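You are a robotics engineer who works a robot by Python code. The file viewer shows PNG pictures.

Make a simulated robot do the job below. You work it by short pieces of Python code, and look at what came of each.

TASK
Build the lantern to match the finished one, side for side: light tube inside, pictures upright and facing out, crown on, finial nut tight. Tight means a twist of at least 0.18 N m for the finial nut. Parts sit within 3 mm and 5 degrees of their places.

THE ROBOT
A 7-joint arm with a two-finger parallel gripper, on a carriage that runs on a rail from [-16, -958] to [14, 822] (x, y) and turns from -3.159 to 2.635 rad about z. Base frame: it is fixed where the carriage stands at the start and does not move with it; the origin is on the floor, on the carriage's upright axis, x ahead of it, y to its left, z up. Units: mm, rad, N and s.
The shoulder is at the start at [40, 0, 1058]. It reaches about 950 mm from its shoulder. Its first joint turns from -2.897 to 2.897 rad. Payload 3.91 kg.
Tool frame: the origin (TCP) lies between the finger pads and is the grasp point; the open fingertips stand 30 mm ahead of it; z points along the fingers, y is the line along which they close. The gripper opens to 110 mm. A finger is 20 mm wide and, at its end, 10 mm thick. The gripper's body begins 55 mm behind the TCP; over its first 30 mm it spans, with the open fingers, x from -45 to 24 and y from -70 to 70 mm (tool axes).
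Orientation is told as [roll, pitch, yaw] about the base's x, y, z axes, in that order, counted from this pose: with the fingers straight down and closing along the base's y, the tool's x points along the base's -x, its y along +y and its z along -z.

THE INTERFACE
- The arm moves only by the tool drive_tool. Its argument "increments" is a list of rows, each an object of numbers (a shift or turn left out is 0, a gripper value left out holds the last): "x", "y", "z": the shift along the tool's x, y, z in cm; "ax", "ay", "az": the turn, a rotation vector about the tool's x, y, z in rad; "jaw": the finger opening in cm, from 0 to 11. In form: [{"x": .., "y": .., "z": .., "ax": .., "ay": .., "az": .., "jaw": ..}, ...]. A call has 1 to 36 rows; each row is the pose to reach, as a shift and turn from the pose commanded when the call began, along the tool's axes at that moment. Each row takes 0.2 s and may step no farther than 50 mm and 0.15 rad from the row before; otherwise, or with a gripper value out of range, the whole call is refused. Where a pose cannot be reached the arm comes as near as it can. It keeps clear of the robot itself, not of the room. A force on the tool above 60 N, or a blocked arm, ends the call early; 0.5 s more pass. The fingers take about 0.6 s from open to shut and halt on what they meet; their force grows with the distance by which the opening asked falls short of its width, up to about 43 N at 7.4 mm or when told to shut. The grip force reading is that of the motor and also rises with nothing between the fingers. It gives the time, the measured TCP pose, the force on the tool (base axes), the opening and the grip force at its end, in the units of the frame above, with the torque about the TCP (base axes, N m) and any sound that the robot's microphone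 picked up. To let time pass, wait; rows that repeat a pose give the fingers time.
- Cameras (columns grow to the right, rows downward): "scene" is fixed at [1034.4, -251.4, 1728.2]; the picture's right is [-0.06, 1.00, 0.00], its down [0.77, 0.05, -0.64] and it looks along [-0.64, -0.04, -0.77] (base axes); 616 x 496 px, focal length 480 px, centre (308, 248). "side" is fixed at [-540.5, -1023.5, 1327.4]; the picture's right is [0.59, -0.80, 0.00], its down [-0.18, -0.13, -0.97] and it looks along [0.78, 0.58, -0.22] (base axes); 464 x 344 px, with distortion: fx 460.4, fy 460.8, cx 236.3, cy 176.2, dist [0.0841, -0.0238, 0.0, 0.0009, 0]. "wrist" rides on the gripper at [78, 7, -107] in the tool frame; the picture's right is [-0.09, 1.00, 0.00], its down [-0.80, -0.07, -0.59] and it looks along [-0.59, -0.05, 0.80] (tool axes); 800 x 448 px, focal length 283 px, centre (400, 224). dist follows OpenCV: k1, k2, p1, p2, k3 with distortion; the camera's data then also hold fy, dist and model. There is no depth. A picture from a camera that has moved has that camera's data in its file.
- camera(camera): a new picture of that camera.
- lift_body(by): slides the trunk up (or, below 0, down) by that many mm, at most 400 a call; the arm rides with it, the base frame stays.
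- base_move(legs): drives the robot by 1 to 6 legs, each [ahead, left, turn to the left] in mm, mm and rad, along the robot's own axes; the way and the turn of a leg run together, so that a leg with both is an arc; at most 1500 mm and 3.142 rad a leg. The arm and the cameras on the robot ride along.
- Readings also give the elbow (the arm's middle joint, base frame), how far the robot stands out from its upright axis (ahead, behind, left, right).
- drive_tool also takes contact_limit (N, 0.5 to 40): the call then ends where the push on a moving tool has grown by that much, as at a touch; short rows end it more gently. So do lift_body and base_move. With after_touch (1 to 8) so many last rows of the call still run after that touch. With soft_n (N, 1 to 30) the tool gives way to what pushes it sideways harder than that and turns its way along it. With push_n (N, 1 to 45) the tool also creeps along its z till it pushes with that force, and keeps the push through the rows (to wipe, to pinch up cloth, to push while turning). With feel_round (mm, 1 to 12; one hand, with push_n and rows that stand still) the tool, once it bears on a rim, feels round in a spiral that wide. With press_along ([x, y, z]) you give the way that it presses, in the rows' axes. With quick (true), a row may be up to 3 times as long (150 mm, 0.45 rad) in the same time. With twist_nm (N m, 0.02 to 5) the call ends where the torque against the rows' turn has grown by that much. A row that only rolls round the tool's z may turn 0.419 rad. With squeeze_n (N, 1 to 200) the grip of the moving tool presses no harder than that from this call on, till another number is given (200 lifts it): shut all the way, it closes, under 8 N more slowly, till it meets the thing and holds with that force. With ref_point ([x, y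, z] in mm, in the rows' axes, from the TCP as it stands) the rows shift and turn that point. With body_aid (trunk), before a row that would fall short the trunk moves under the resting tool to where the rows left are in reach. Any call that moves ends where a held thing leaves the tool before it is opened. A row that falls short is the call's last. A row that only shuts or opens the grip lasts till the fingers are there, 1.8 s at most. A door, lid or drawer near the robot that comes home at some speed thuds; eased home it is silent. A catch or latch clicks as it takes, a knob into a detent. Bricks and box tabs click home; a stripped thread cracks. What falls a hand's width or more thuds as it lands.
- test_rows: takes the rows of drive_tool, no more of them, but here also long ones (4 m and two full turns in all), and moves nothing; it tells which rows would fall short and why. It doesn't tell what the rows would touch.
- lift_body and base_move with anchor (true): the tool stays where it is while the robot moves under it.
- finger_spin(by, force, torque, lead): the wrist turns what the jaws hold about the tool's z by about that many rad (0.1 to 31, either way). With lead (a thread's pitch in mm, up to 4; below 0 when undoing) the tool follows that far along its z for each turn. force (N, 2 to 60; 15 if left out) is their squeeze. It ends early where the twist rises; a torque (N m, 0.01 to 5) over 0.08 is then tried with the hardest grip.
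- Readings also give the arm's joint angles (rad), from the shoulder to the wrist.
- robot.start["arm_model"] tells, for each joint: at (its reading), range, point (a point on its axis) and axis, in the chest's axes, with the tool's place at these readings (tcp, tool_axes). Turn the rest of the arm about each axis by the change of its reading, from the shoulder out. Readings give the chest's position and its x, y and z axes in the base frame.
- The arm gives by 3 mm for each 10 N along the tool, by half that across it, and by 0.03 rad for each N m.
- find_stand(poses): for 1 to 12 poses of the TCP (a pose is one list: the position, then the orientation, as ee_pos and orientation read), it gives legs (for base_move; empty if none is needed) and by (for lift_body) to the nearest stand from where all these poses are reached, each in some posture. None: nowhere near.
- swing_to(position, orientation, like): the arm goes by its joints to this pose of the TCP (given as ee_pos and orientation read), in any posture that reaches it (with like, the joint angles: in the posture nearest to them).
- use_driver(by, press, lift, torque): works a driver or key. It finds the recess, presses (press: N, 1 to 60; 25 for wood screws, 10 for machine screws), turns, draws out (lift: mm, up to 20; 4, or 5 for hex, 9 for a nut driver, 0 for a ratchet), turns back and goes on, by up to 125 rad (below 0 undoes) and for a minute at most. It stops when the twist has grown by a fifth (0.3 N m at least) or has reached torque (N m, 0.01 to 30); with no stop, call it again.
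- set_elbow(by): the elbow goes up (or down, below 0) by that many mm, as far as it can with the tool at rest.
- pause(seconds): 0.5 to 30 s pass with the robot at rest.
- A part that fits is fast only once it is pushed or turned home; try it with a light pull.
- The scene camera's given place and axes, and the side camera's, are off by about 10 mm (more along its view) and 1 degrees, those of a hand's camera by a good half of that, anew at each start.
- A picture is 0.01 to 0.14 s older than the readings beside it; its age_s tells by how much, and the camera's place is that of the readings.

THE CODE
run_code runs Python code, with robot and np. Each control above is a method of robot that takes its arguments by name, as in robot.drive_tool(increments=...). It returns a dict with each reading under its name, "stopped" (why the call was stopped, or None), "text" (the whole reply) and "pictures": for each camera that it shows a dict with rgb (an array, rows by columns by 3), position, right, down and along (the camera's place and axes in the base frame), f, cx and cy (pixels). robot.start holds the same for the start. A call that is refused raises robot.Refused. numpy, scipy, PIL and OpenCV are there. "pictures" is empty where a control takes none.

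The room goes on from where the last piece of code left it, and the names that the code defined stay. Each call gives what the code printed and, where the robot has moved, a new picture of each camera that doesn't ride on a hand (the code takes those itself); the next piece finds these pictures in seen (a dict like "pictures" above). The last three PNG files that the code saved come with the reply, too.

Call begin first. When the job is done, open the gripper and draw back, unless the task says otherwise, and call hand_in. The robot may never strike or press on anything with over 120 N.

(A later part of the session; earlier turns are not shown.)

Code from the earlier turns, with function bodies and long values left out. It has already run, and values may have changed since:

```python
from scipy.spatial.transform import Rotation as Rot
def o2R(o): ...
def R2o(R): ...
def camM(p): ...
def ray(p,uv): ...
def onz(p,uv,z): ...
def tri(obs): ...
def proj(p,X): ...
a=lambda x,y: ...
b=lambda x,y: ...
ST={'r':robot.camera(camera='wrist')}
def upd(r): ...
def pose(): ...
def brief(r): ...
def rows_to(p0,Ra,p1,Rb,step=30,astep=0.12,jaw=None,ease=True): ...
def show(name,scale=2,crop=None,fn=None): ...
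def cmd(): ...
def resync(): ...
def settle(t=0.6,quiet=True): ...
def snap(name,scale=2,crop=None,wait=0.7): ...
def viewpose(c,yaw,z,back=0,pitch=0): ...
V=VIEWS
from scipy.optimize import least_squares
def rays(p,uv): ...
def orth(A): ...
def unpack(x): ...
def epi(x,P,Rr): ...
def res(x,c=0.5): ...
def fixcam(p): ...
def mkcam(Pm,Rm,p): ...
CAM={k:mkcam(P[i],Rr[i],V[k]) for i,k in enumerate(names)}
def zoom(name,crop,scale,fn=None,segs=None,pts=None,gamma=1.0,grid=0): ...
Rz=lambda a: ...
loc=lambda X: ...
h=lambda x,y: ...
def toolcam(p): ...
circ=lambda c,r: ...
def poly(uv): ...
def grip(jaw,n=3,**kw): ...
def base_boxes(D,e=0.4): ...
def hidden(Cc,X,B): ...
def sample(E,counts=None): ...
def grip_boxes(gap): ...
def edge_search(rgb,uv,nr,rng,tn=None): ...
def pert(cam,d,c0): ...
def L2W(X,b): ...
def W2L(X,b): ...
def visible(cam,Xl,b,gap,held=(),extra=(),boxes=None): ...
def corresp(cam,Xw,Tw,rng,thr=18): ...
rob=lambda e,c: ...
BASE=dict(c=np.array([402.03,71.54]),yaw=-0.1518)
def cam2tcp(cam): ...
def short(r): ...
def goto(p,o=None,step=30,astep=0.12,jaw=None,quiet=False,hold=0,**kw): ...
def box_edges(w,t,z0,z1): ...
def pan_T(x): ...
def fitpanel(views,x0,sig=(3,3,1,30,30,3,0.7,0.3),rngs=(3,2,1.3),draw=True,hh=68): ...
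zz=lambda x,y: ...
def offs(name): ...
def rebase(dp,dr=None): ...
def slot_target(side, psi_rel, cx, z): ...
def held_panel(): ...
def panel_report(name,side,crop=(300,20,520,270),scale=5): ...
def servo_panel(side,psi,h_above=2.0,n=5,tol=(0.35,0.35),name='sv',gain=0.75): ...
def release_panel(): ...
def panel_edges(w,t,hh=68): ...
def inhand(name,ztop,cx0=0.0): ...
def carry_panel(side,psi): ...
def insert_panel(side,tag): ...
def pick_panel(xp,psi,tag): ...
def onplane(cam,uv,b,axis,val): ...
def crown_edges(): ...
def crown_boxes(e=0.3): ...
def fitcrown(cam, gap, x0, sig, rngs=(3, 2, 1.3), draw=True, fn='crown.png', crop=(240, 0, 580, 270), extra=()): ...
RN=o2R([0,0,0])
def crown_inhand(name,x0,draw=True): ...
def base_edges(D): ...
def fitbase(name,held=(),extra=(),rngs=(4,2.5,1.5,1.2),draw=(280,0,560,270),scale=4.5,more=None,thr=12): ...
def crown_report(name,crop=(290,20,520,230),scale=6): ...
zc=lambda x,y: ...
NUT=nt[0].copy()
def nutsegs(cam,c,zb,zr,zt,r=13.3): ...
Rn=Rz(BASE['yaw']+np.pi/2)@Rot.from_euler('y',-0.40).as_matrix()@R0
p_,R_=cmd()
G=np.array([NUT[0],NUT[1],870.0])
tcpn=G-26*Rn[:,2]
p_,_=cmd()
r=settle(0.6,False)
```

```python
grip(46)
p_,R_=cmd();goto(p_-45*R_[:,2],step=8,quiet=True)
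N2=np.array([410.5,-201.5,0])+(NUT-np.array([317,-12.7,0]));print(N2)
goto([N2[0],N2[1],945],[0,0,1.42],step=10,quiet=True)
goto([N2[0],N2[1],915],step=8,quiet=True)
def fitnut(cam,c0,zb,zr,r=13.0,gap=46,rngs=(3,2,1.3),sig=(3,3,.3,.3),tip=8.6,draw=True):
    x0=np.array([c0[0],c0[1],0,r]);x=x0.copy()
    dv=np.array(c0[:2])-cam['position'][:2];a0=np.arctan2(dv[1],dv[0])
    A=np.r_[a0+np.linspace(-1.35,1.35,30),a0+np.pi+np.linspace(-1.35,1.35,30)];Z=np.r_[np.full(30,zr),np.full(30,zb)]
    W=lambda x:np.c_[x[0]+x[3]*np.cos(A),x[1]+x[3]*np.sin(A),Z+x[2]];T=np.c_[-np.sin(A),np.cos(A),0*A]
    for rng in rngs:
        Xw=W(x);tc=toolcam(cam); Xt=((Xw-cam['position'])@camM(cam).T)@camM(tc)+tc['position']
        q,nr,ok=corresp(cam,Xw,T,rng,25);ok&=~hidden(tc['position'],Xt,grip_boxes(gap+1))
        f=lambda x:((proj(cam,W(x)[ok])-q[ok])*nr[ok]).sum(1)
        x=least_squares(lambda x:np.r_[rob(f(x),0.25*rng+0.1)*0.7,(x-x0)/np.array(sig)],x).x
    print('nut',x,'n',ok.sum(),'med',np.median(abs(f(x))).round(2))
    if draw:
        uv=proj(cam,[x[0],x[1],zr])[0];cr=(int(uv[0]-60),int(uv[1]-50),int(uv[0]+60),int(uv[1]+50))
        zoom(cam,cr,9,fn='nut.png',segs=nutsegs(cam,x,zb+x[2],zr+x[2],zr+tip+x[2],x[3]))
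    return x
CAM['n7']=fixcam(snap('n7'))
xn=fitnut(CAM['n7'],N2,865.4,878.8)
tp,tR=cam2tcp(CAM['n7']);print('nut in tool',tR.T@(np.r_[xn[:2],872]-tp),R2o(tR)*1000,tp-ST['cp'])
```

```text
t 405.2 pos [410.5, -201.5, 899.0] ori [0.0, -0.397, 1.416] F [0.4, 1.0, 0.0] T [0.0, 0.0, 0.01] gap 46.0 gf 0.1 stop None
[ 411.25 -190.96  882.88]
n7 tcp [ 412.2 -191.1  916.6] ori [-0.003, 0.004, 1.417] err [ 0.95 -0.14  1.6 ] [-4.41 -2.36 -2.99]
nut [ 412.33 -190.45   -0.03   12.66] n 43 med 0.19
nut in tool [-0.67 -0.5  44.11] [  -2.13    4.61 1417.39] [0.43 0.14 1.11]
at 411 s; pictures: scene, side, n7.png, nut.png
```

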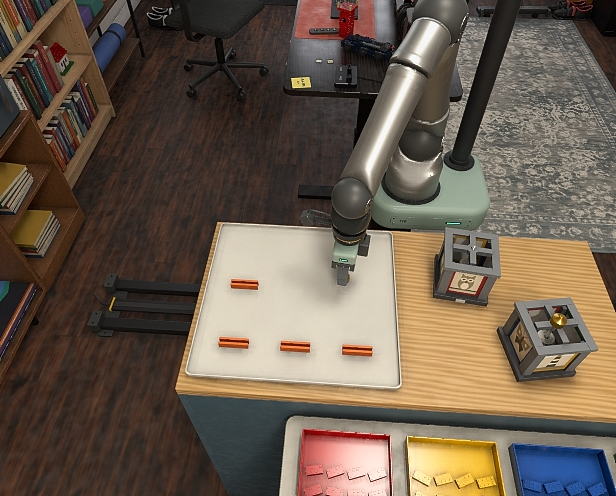

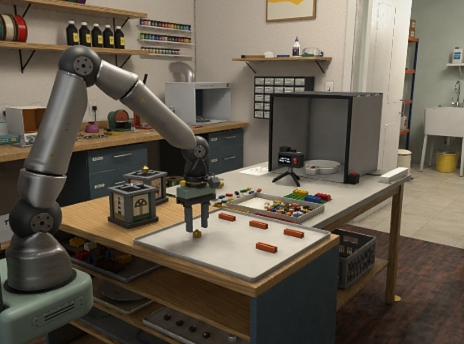

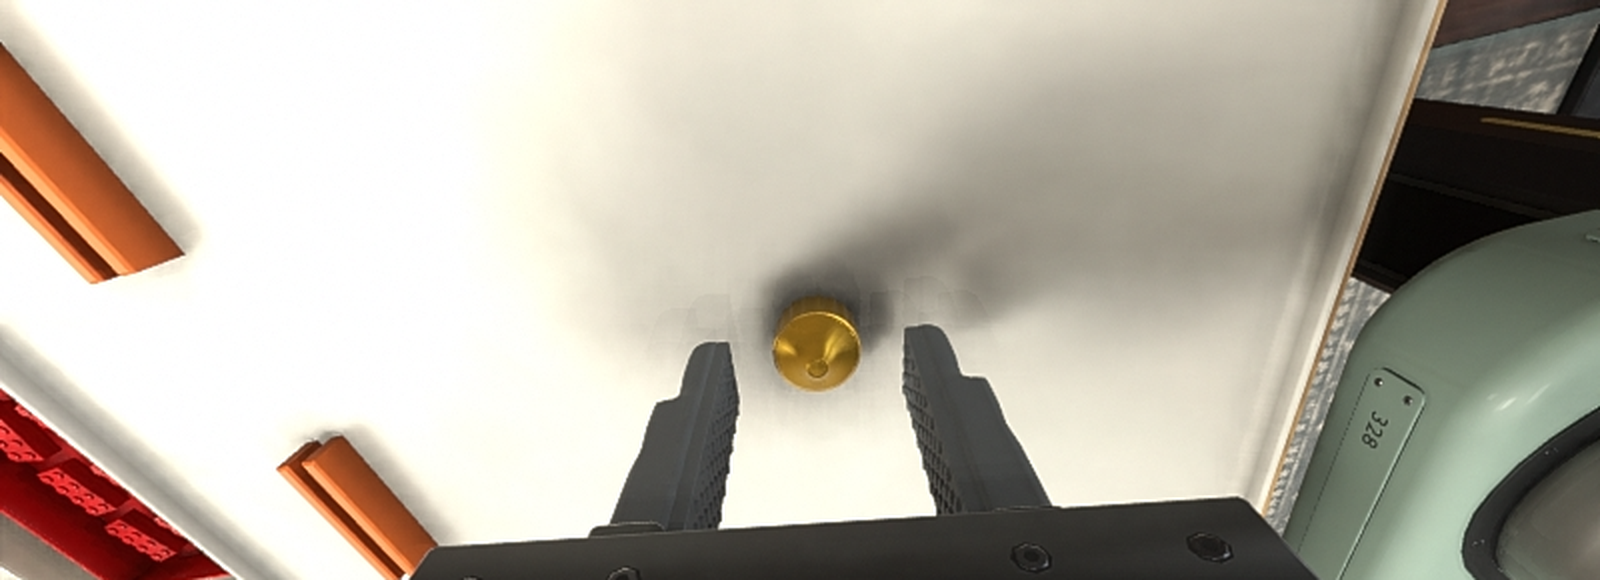

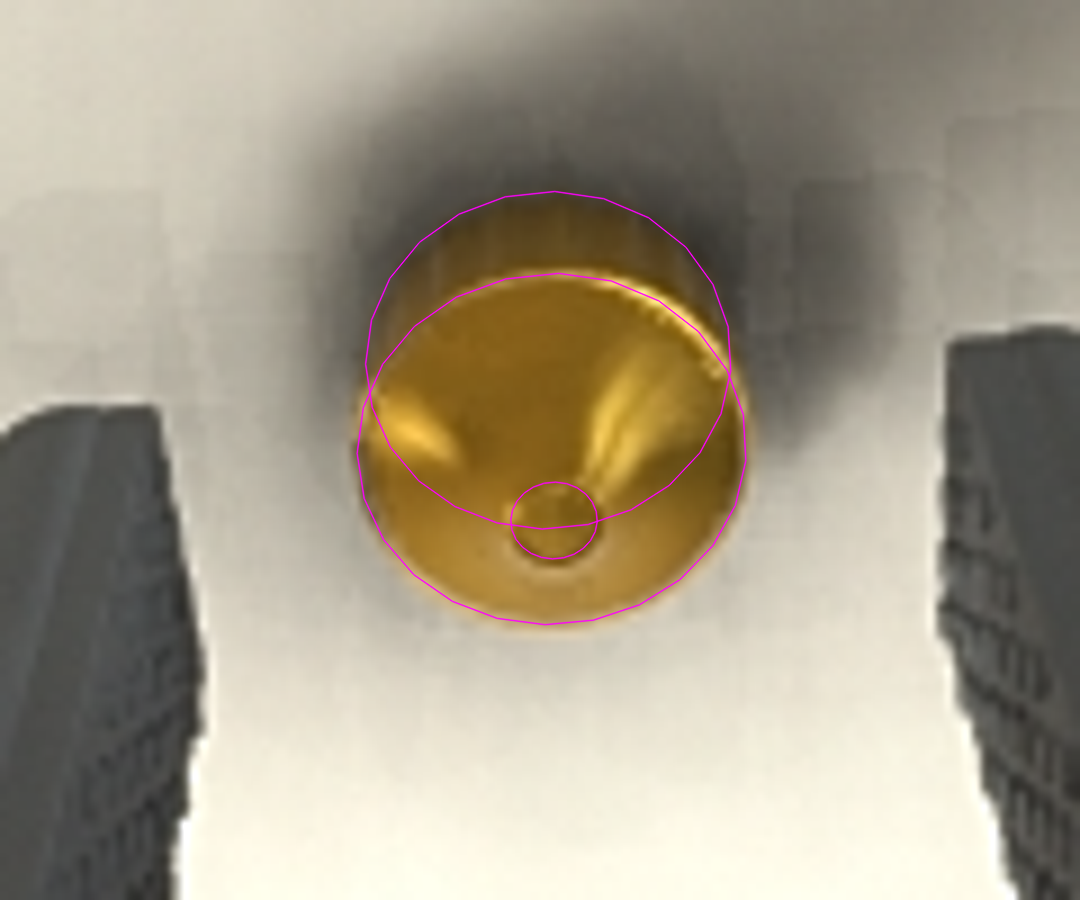

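```python
Rg=Rot.from_rotvec([0.002,0.001,0]).as_matrix()@o2R([0,0,1.42])
xy=xn[:2]-np.array([0.4,0.1])
goto([*xy,901],Rg,step=5,quiet=True,jaw=40)
r=goto([*xy,888],step=0.8,contact_limit=4)
CAM['n8']=fixcam(snap('n8'));tp,tR=cam2tcp(CAM['n8']);ztouch=tp[2];print('touch',tp)
p_,_=cmd();goto(p_+[0,0,3],step=1.5,quiet=True,hold=1)
for i in range(4):
    CAM['n9']=fixcam(snap('n9'))
    xn=fitnut(CAM['n9'],xn,865.4,878.8,gap=40)
    tp,tR=cam2tcp(CAM['n9']);nl=tR.T@(np.r_[xn[:2],872]-tp);print('nut in tool',nl,'tips above tray',tp[2]-ztouch,R2o(tR)*1000)
    if abs(nl[0])<0.35 and abs(nl[1])<1: break
    p_,_=cmd();goto(p_+0.7*(tR@np.r_[nl[:2],0]),step=1.5,quiet=True,hold=1)
```

```text
t 415.9 pos [412.8, -190.2, 893.0] ori [-0.001, 0.004, 1.417] F [-0.1, -0.7, 0.3] T [-0.01, 0.04, 0.0] gap 39.9 gf 0.4 stop stopped in row 15: the force on the tool changed by as much as was asked; the commanded pose now lies on the row's line, as far along as the tool got
stopped in row 15: the force on the tool changed by as much as was asked; the commanded pose now lies on the row's line, as far along as the tool got
n8 tcp [ 412.9 -190.2  893.1] ori [-0.003, 0.004, 1.417] err [0.97 0.35 0.1 ] [-6.41 -3.36 -2.99]
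touch [ 413.19 -190.01  893.48]
n9 tcp [ 413.  -189.8  896.5] ori [-0.003, 0.004, 1.417] err [1.07 0.75 0.5 ] [-6.41 -3.36 -2.99]
nut [ 412.36 -190.16   -0.04   12.66] n 46 med 0.28
nut in tool [ 0.01 -0.19 25.87] tips above tray 4.390535495162453 [  -0.83    3.71 1416.6 ]
at 418 s; pictures: scene, side, n8.png, n9.png, nut.png
```

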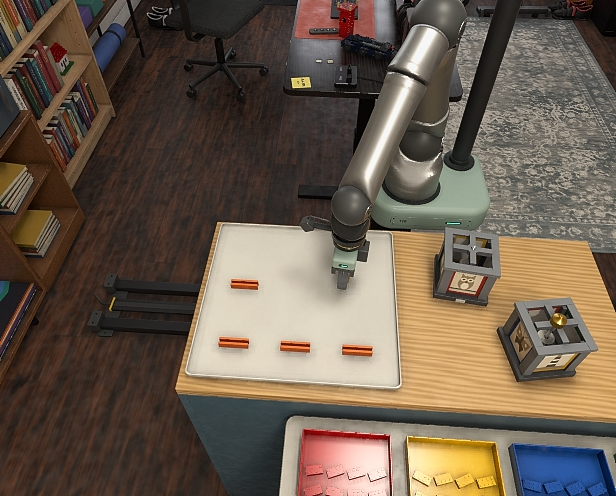

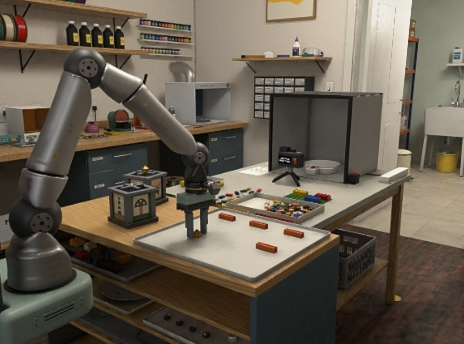

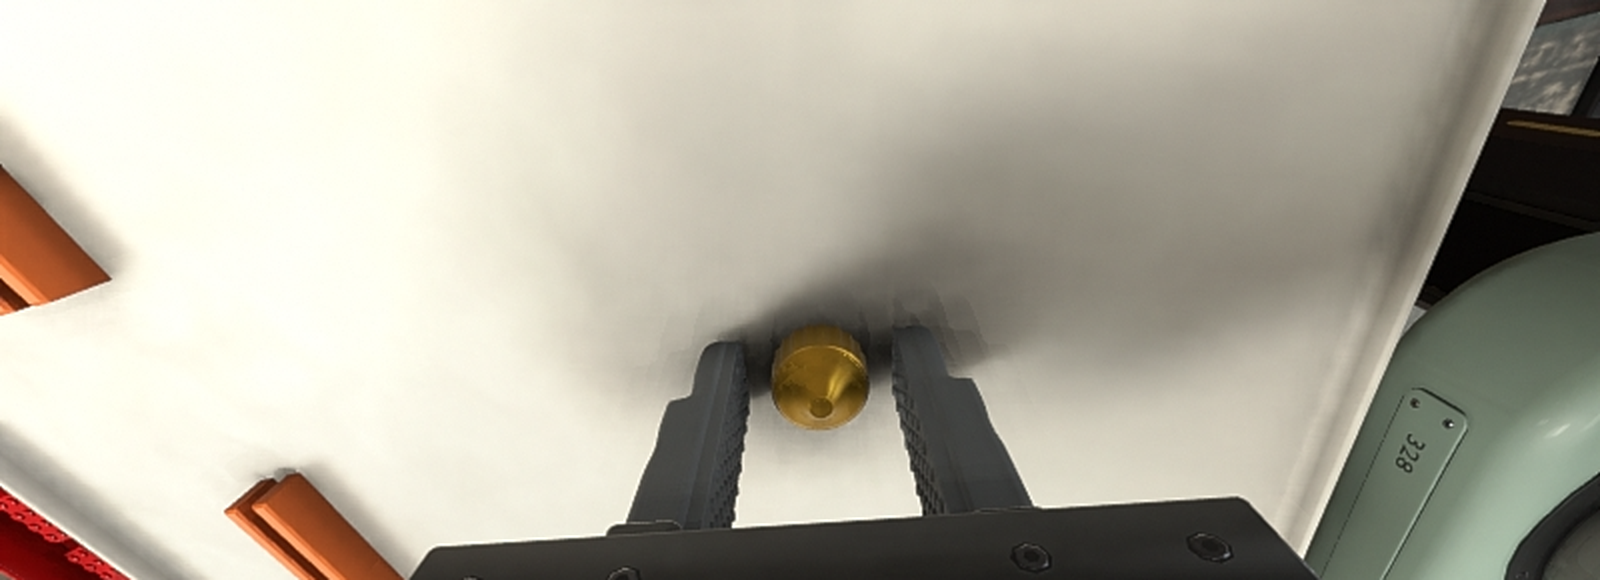

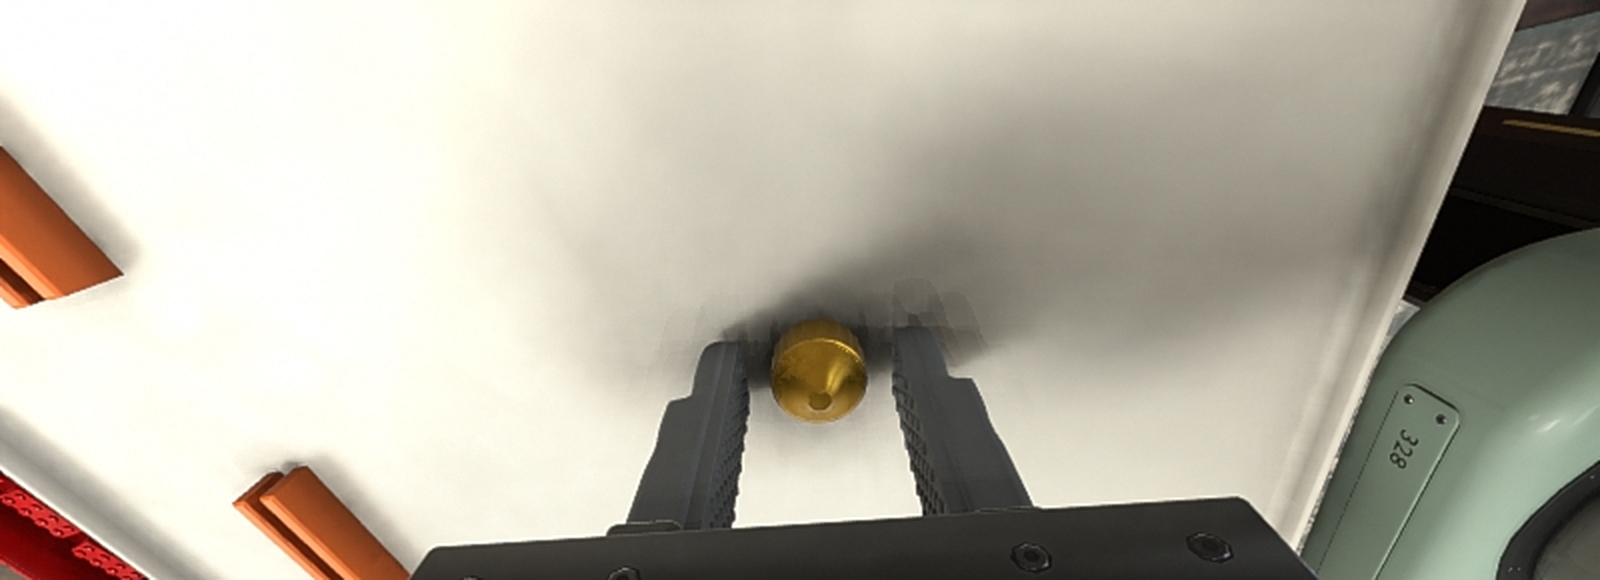

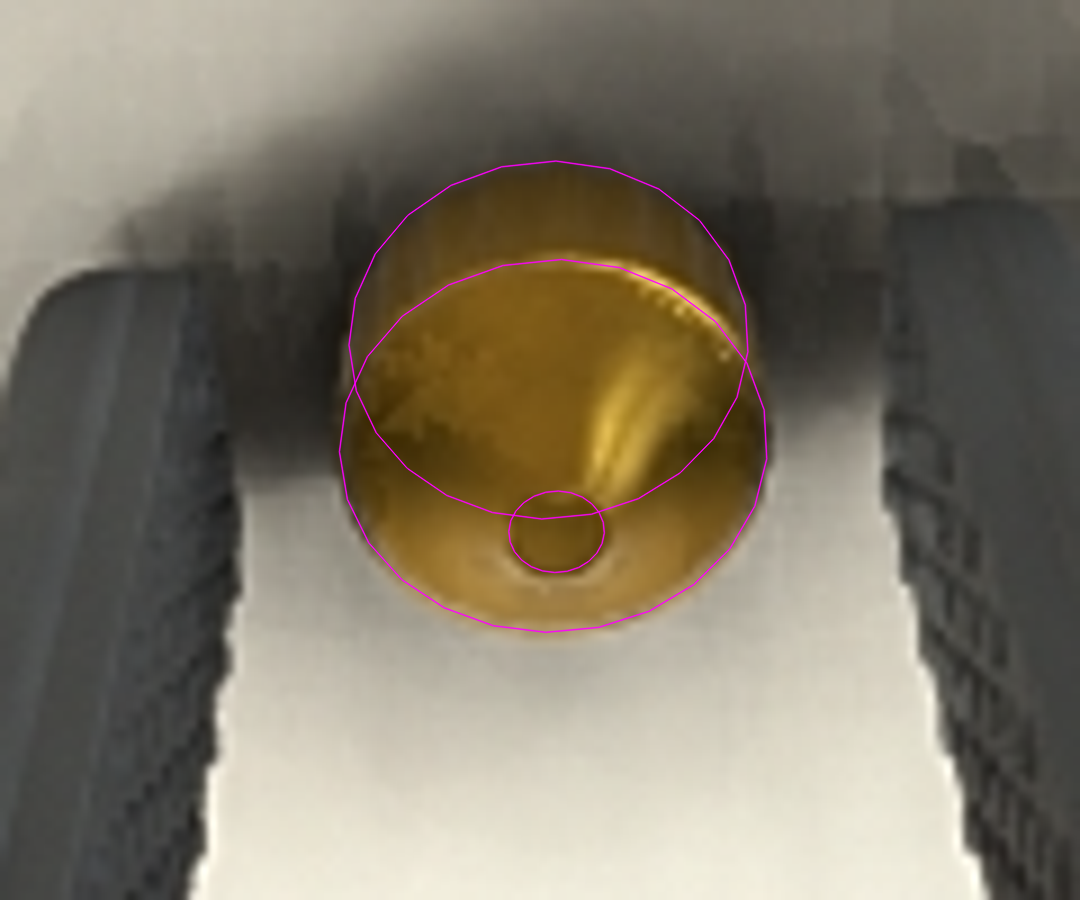

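```python
grip(0,squeeze_n=30)
p_,_=cmd();goto(p_+[0,0,40],step=8,quiet=True)
snap('n10');tc=toolcam(V['n10']);camh=mkcam(RN@tc['position'],RN@camM(tc).T,V['n10'])
ZB=31.9
xnh=fitnut(camh,[0,0],-ZB,-ZB+13.4,gap=24,sig=(2,1,.3,.3))
goto([p_[0],p_[1],1050],step=20,quiet=True)
YAW0=BASE['yaw']+2.7
goto([*BASE['c'],1050],[0,0,YAW0],step=25,quiet=True)
r=goto([*BASE['c'],1030],step=8);print(r['joint angles'])
HN=[([-15,-15,8],[15,15,33])]
def nut_report(name,draw=True):
    cam=fixcam(V[name]);CAM[name]=cam
    ex_=[([-15,-15,0],[15,15,45])]
    x=fitcrown(cam,V[name]['gap']+3,[*CRW[:2],974.4,0,0,CRW[2]],(3,3,0.6,1.5,1.5,30),extra=ex_,draw=draw,crop=(250,20,570,270))
    tp,tR=cam2tcp(cam);nb=tp+tR@np.array([-xnh[0],xnh[1],ZB])
    e=nb-np.r_[x[:2]+RODOFF,x[2]+15.8];print(' nut bottom - rod top',e,'tilt',(tR[:,2][:2]*1000),'crown yaw',x[5]);return e,x
CRW=np.array([402,71,-151.6]);RODOFF=np.array([0.0,0.45])
snap('n11');e,x_=nut_report('n11')
```

```text
t 420.0 pos [413.0, -189.8, 896.5] ori [-0.003, 0.004, 1.417] F [0.1, 0.8, 0.2] T [-0.02, 0.03, 0.01] gap 24.8 gf 25.5 stop None
n10 tcp [ 412.4 -189.7  937.4] ori [-0.003, 0.004, 1.417] err [0.47 0.85 1.4 ] [-6.41 -3.36 -2.99]
nut [-0.26 -0.15 -0.04 12.66] n 49 med 0.08
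t 428.6 pos [402.8, 71.2, 1029.3] ori [-0.004, 0.0, 2.544] F [0.4, -0.4, -0.4] T [0.0, 0.02, -0.02] gap 24.8 gf 25.8 stop None
[-0.052, -0.019, 0.138, 2.053, 0.005, 1.107, -2.358]
n11 tcp [ 402.7   71.2 1029.5] ori [-0.004, 0.0, 2.544] err [ 0.67 -0.34 -0.5 ] [ 3.31 -2.24 -4.2 ]
crown [ 402.6    70.65  974.25   -0.23   -0.12 -155.53] n 90 med 0.26
 nut bottom - rod top [ 0.51 -0.03  7.91] tilt [2.55 2.7 ] crown yaw -155.53157636116677
at 429 s; pictures: scene, side, nut.png, n11.png, crown.png
```

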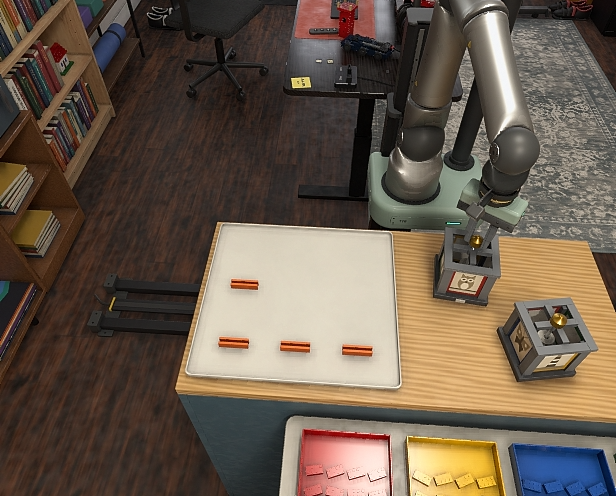

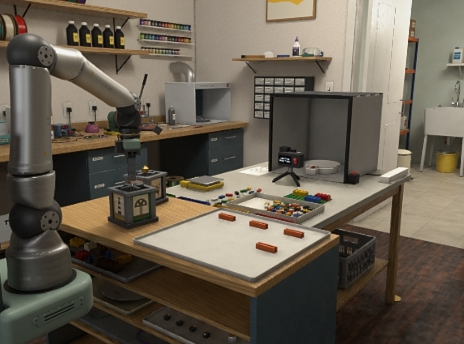

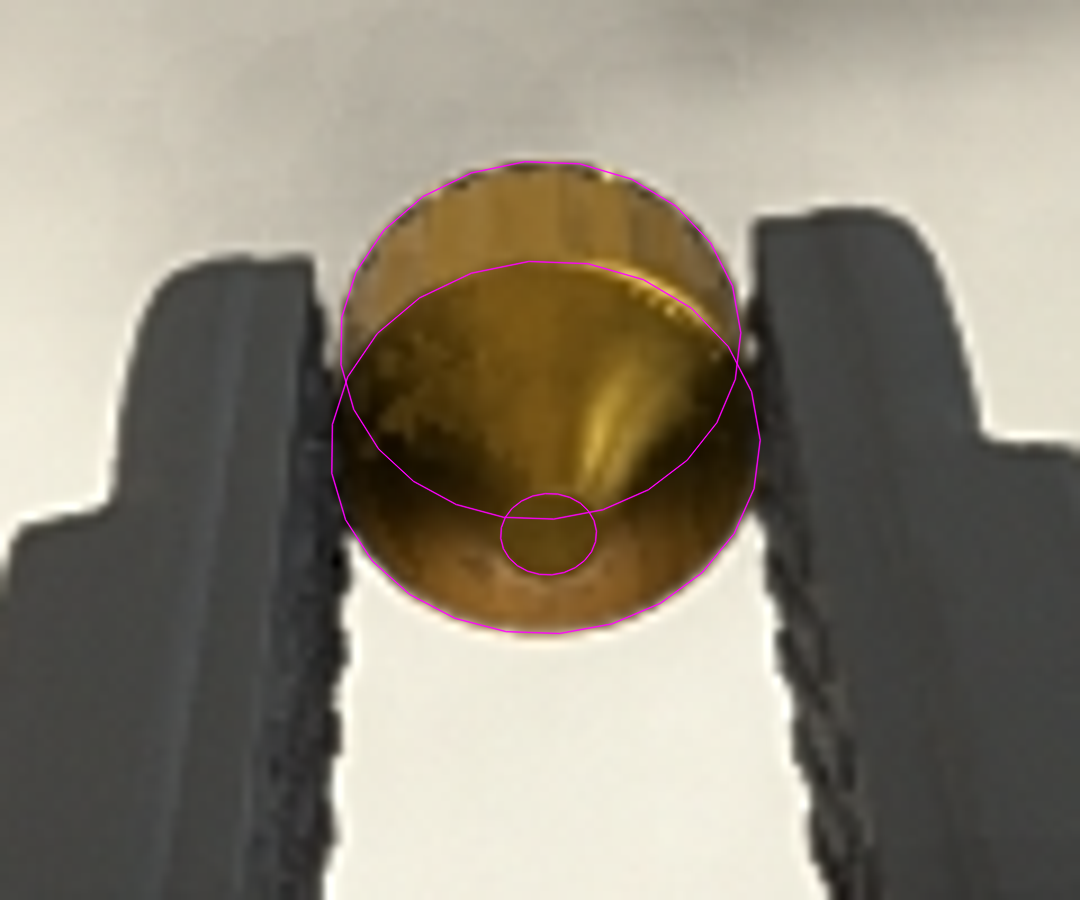

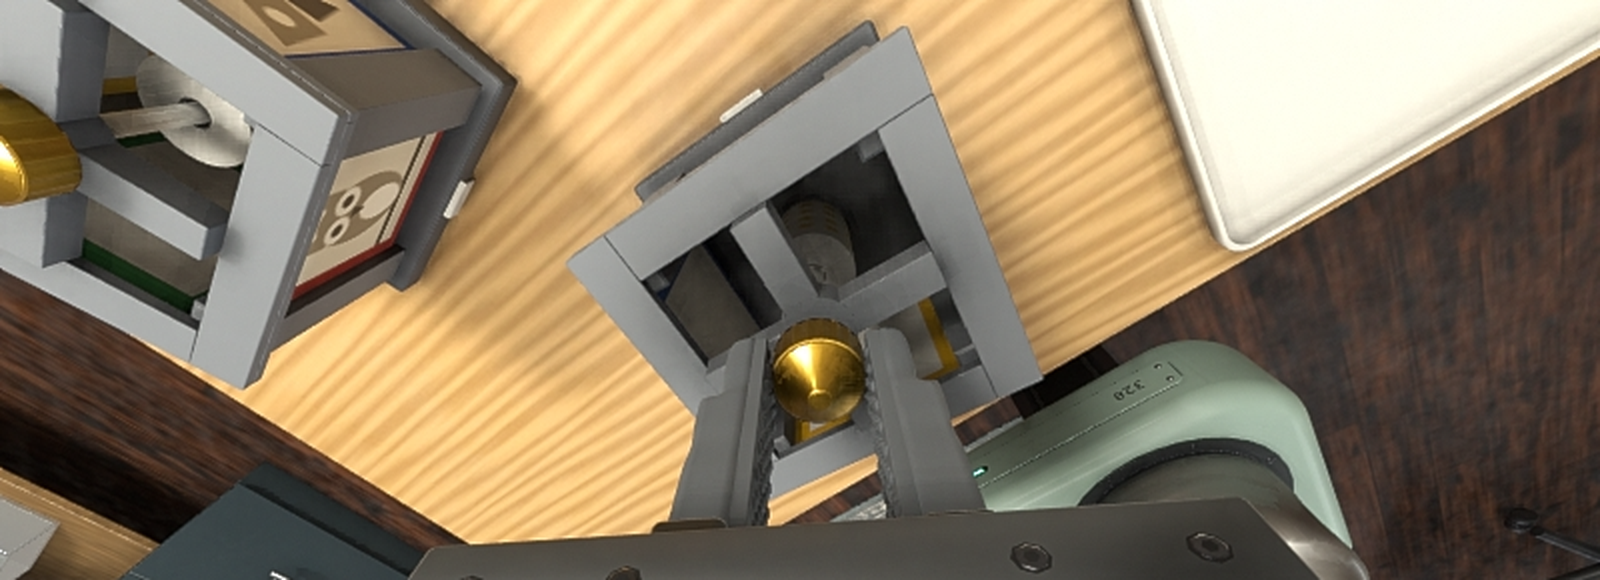

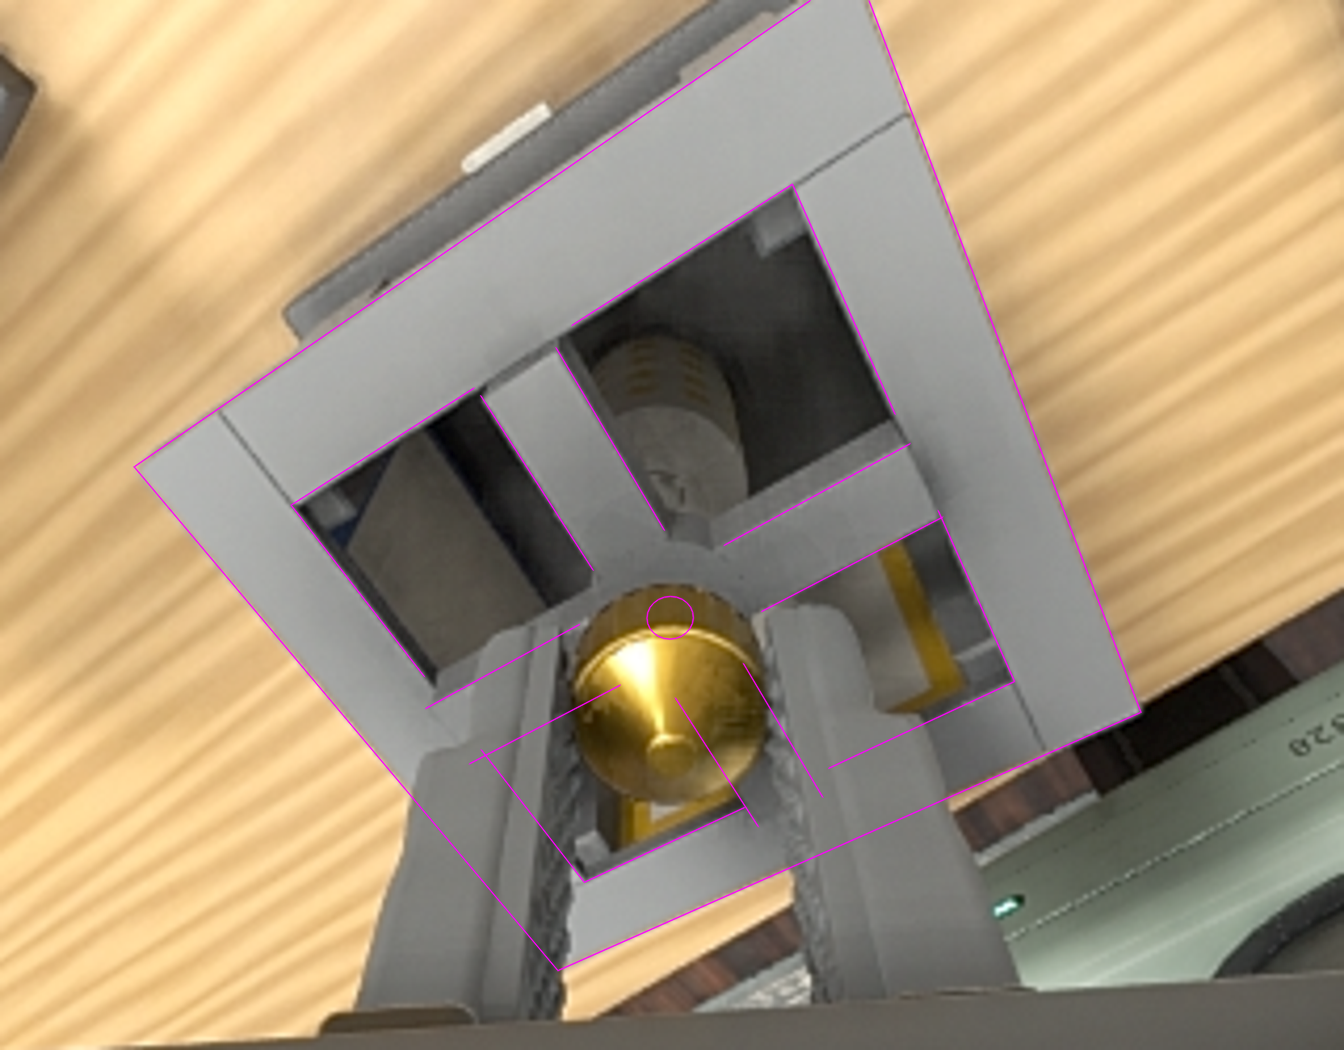

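```python
p_,_=cmd();goto([p_[0]-0.4,p_[1],1024.5],step=2,quiet=True)
snap('n12');e,x_=nut_report('n12',False)
p_,_=cmd();r=goto([p_[0]-0.4*e[0],p_[1]-0.4*e[1],1012],step=0.7,contact_limit=4)
r=settle(0.6,False);short(r)
snap('n13',wait=0);e,x_=nut_report('n13')
```

```text
n12 tcp [ 404.8   71.3 1025.8] ori [-0.004, 0.0, 2.544] err [ 3.17 -0.24  1.3 ] [ 3.31 -2.24 -4.2 ]
crown [ 402.88   71.49  974.27   -0.11   -0.44 -152.36] n 91 med 0.19
 nut bottom - rod top [ 1.5  -0.03  4.14] tilt [2.34 2.59] crown yaw -152.364667405706
t 434.3 pos [402.9, 71.6, 1017.7] ori [-0.002, 0.001, 2.544] F [-0.9, -0.2, -0.1] T [0.01, 0.04, 0.02] gap 24.8 gf 25.5 stop stopped in row 14: the force on the tool changed by as much as was asked; the commanded pose now lies on the row's line, as far along as the tool got
stopped in row 14: the force on the tool changed by as much as was asked; the commanded pose now lies on the row's line, as far along as the tool got
t 434.9 pos [402.9, 71.6, 1017.7] ori [-0.002, 0.001, 2.544] F [0.1, 0.2, -0.4] T [0.02, 0.02, 0.05] gap 24.8 gf 25.7 stop None
mean force: [-0.03, -0.7, 0.01]
n13 tcp [ 402.9   71.6 1017.7] ori [-0.002, 0.001, 2.544] err [ 1.59  0.05 -0.08] [ 1.09 -1.95 -4.2 ]
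crown [ 402.53   70.81  974.54   -0.17   -0.16 -151.84] n 78 med 0.16
 nut bottom - rod top [ 0.04  0.21 -4.3 ] tilt [ 1.67 -0.3 ] crown yaw -151.83564571945854
at 435 s; pictures: scene, side, n12.png, n13.png, crown.png
```

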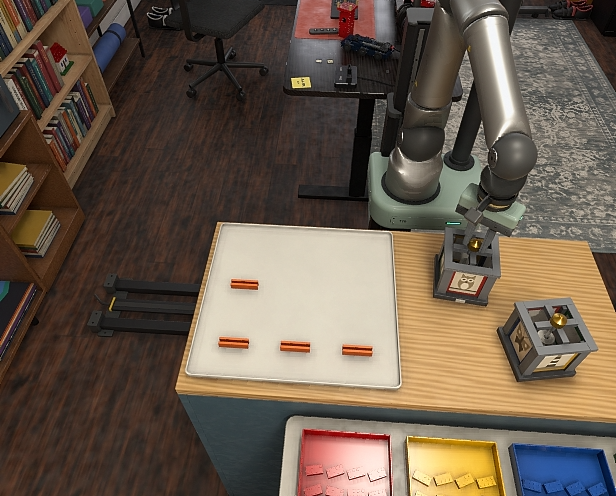

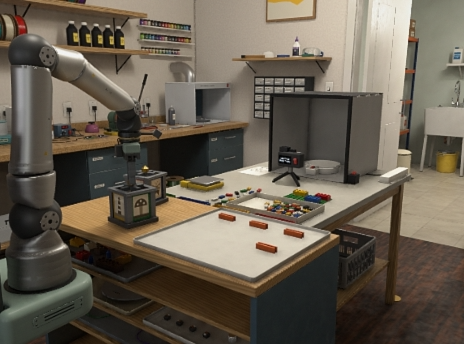

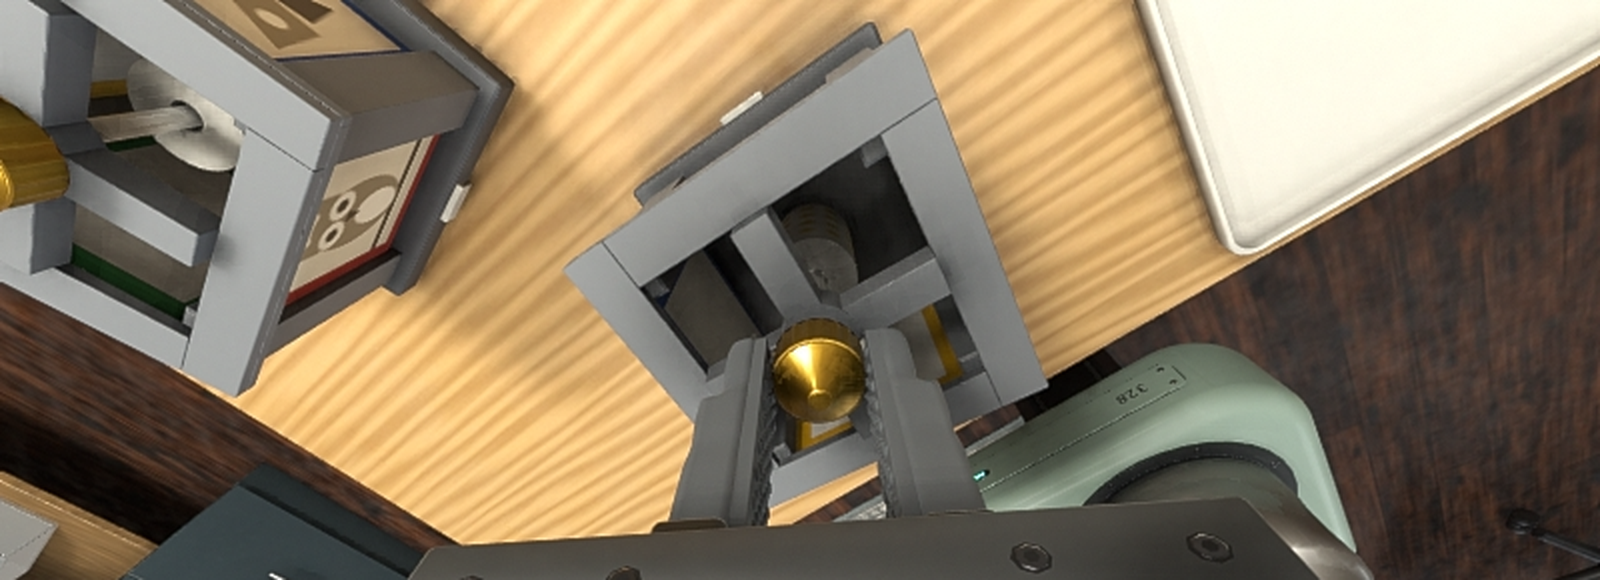

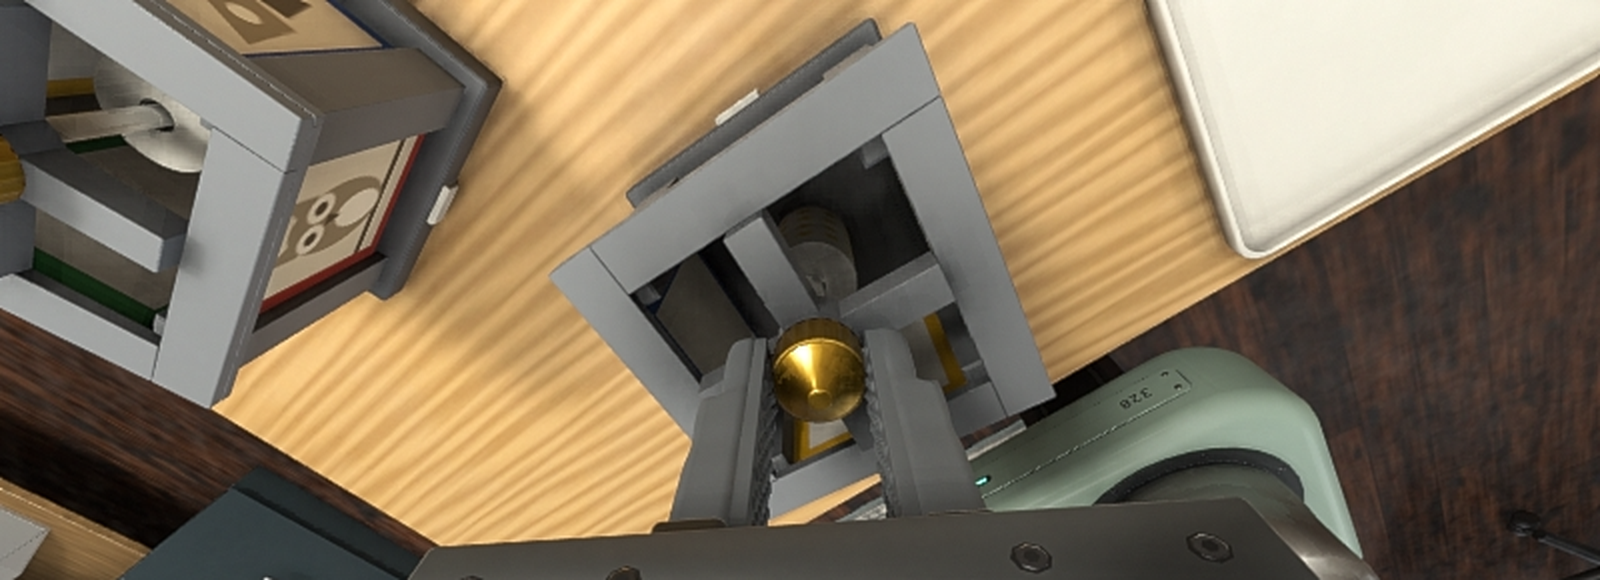

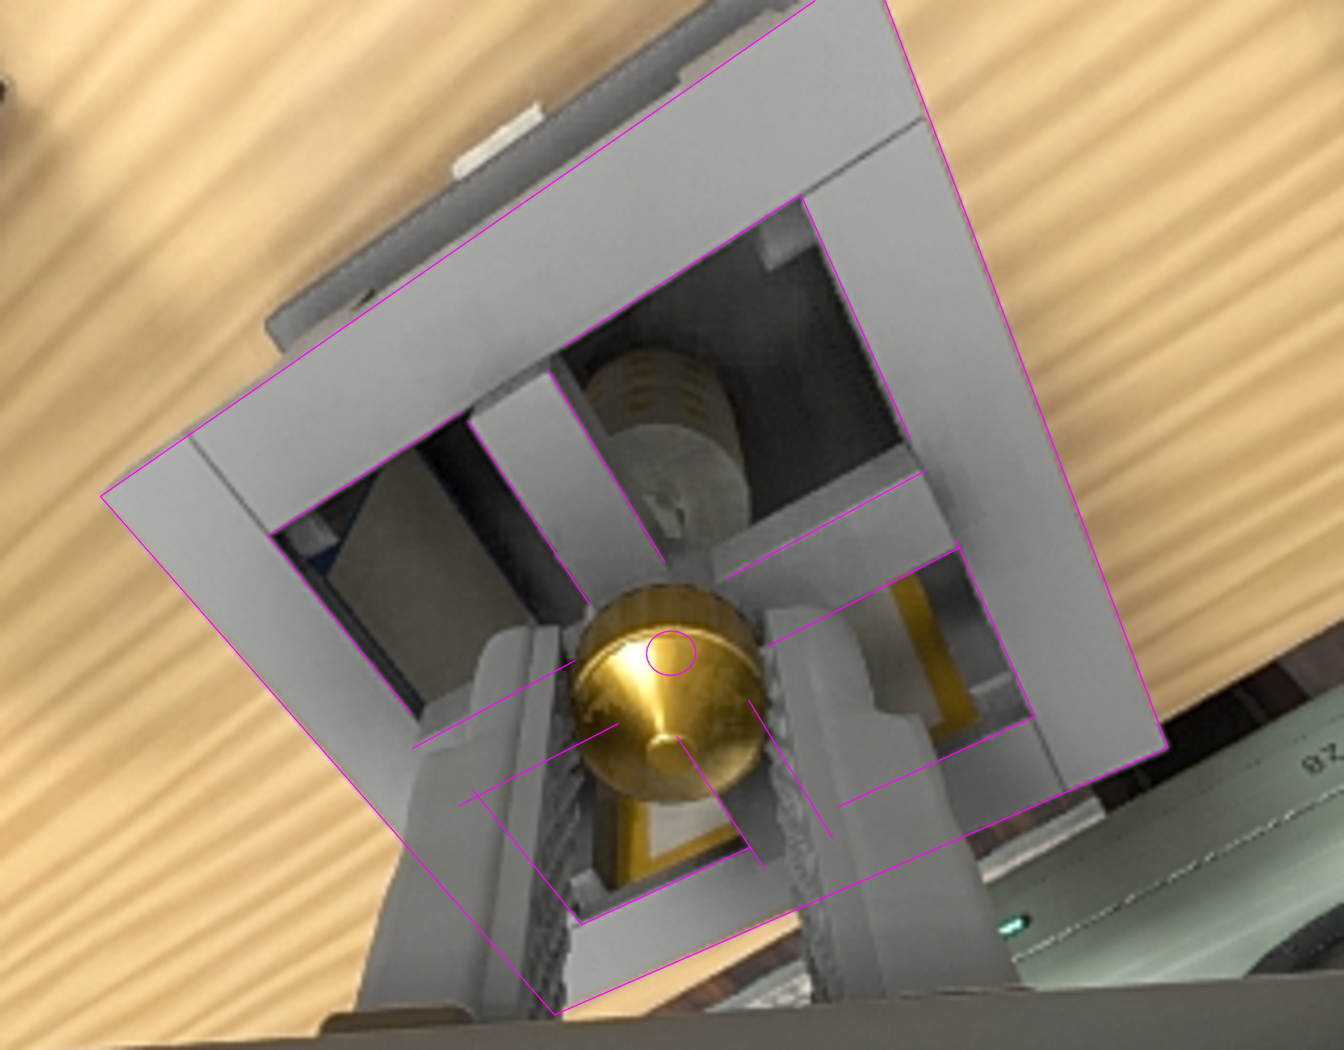

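```python
def turn(a,step=0.15,push=None,tw=None,hold=2,**kw):
    n=max(1,int(np.ceil(abs(a)/step)));rows=[{'az':float(a*(i+1)/n)} for i in range(n)];rows+=[rows[-1]]*hold
    if push: kw['push_n']=push
    if tw: kw['twist_nm']=tw
    r=upd(robot.drive_tool(increments=rows,**kw));brief(r);short(r);print('  j7',r['joint angles'][6]);return r
for i in range(3):
    r=turn(np.pi/2,push=3,tw=0.12)
    if i==0: print(r['text'])
    snap('s%d'%i,wait=0.5);e,x_=nut_report('s%d'%i,i==2)
    if r['stopped']: break
```

```text
t 437.7 pos [402.8, 71.7, 1017.4] ori [0.002, 0.008, 0.972] F [-1.8, -0.2, 3.2] T [0.01, 0.01, 0.02] gap 24.8 gf 25.4 stop None
mean force: [-2.2, -2.33, 1.99]
  j7 -0.771
t: 437.7
ee_pos: [402.8, 71.7, 1017.4]
orientation: [0.002, 0.008, 0.972]
force: [-1.8, -0.2, 3.2]
mean force: [-2.2, -2.33, 1.99]
wrist_torque: [0.01, 0.01, 0.02]
finger_gap: 24.8
grip_force: 25.4
joint angles: [-0.054, -0.003, 0.145, 2.072, -0.005, 1.08, -0.771]
elbow: [74.0, 7.0, 1360.6]
joints allow a turn about the tool's z of: [3.665, -2.094]
trunk travel left (down, up): [-426.0, 164.0]
robot x, y, heading: [-1.5, -1.2, -0.001]
stands out: [463.0, 209.0, 1034.0, 1170.0]
chest position: [-0.6, 0.6, 981.0]
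chest axes: [[1.0, 0.0, 0.0003], [0.0, 1.0, 0.0001], [-0.0003, -0.0001, 1.0]]
s0 tcp [ 402.8   71.7 1017.4] ori [0.002, 0.008, 0.972] err [ 1.49  0.15 -0.38] [   -9.15     0.51 -1576.2 ]
crown [ 401.99   70.5   973.95   -0.14    0.19 -150.82] n 89 med 0.12
 nut bottom - rod top [-0.67 -0.33 -4.39] tilt [-6.15 -6.21] crown yaw -150.82152488907812
t 441.0 pos [402.6, 71.0, 1017.2] ori [-0.006, 0.004, -0.598] F [-3.4, -0.8, 2.9] T [0.03, 0.0, 0.02] gap 25.0 gf 25.8 stop None
mean force: [-3.27, -0.76, 1.78]
  j7 0.794
s1 tcp [ 402.6   71.  1017.2] ori [-0.006, 0.004, -0.598] err [ 1.29 -0.55 -0.58] [  10.47    4.27 3136.98]
crown [ 401.86   69.98  975.1     0.61   -0.3  -154.29] n 69 med 0.2
 nut bottom - rod top [-0.27  0.32 -5.16] tilt [-4.48 -1.71] crown yaw -154.2933813490824
t 444.3 pos [402.8, 71.1, 1016.8] ori [-0.001, -0.005, -2.171] F [-0.6, -0.2, 3.5] T [0.07, 0.02, 0.0] gap 25.0 gf 25.3 stop None
mean force: [-0.69, -0.1, 2.94]
  j7 2.367
s2 tcp [ 402.8   71.1 1016.8] ori [-0.001, -0.005, -2.171] err [ 1.49 -0.45 -0.98] [   0.05    5.66 1563.98]
crown [ 401.85   70.83  974.26    0.22    0.26 -152.3 ] n 97 med 0.13
 nut bottom - rod top [-0.3   0.67 -5.08] tilt [-5.37 -2.92] crown yaw -152.29803258610195
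at 445 s; pictures: scene, side, s1.png, s2.png, crown.png
```

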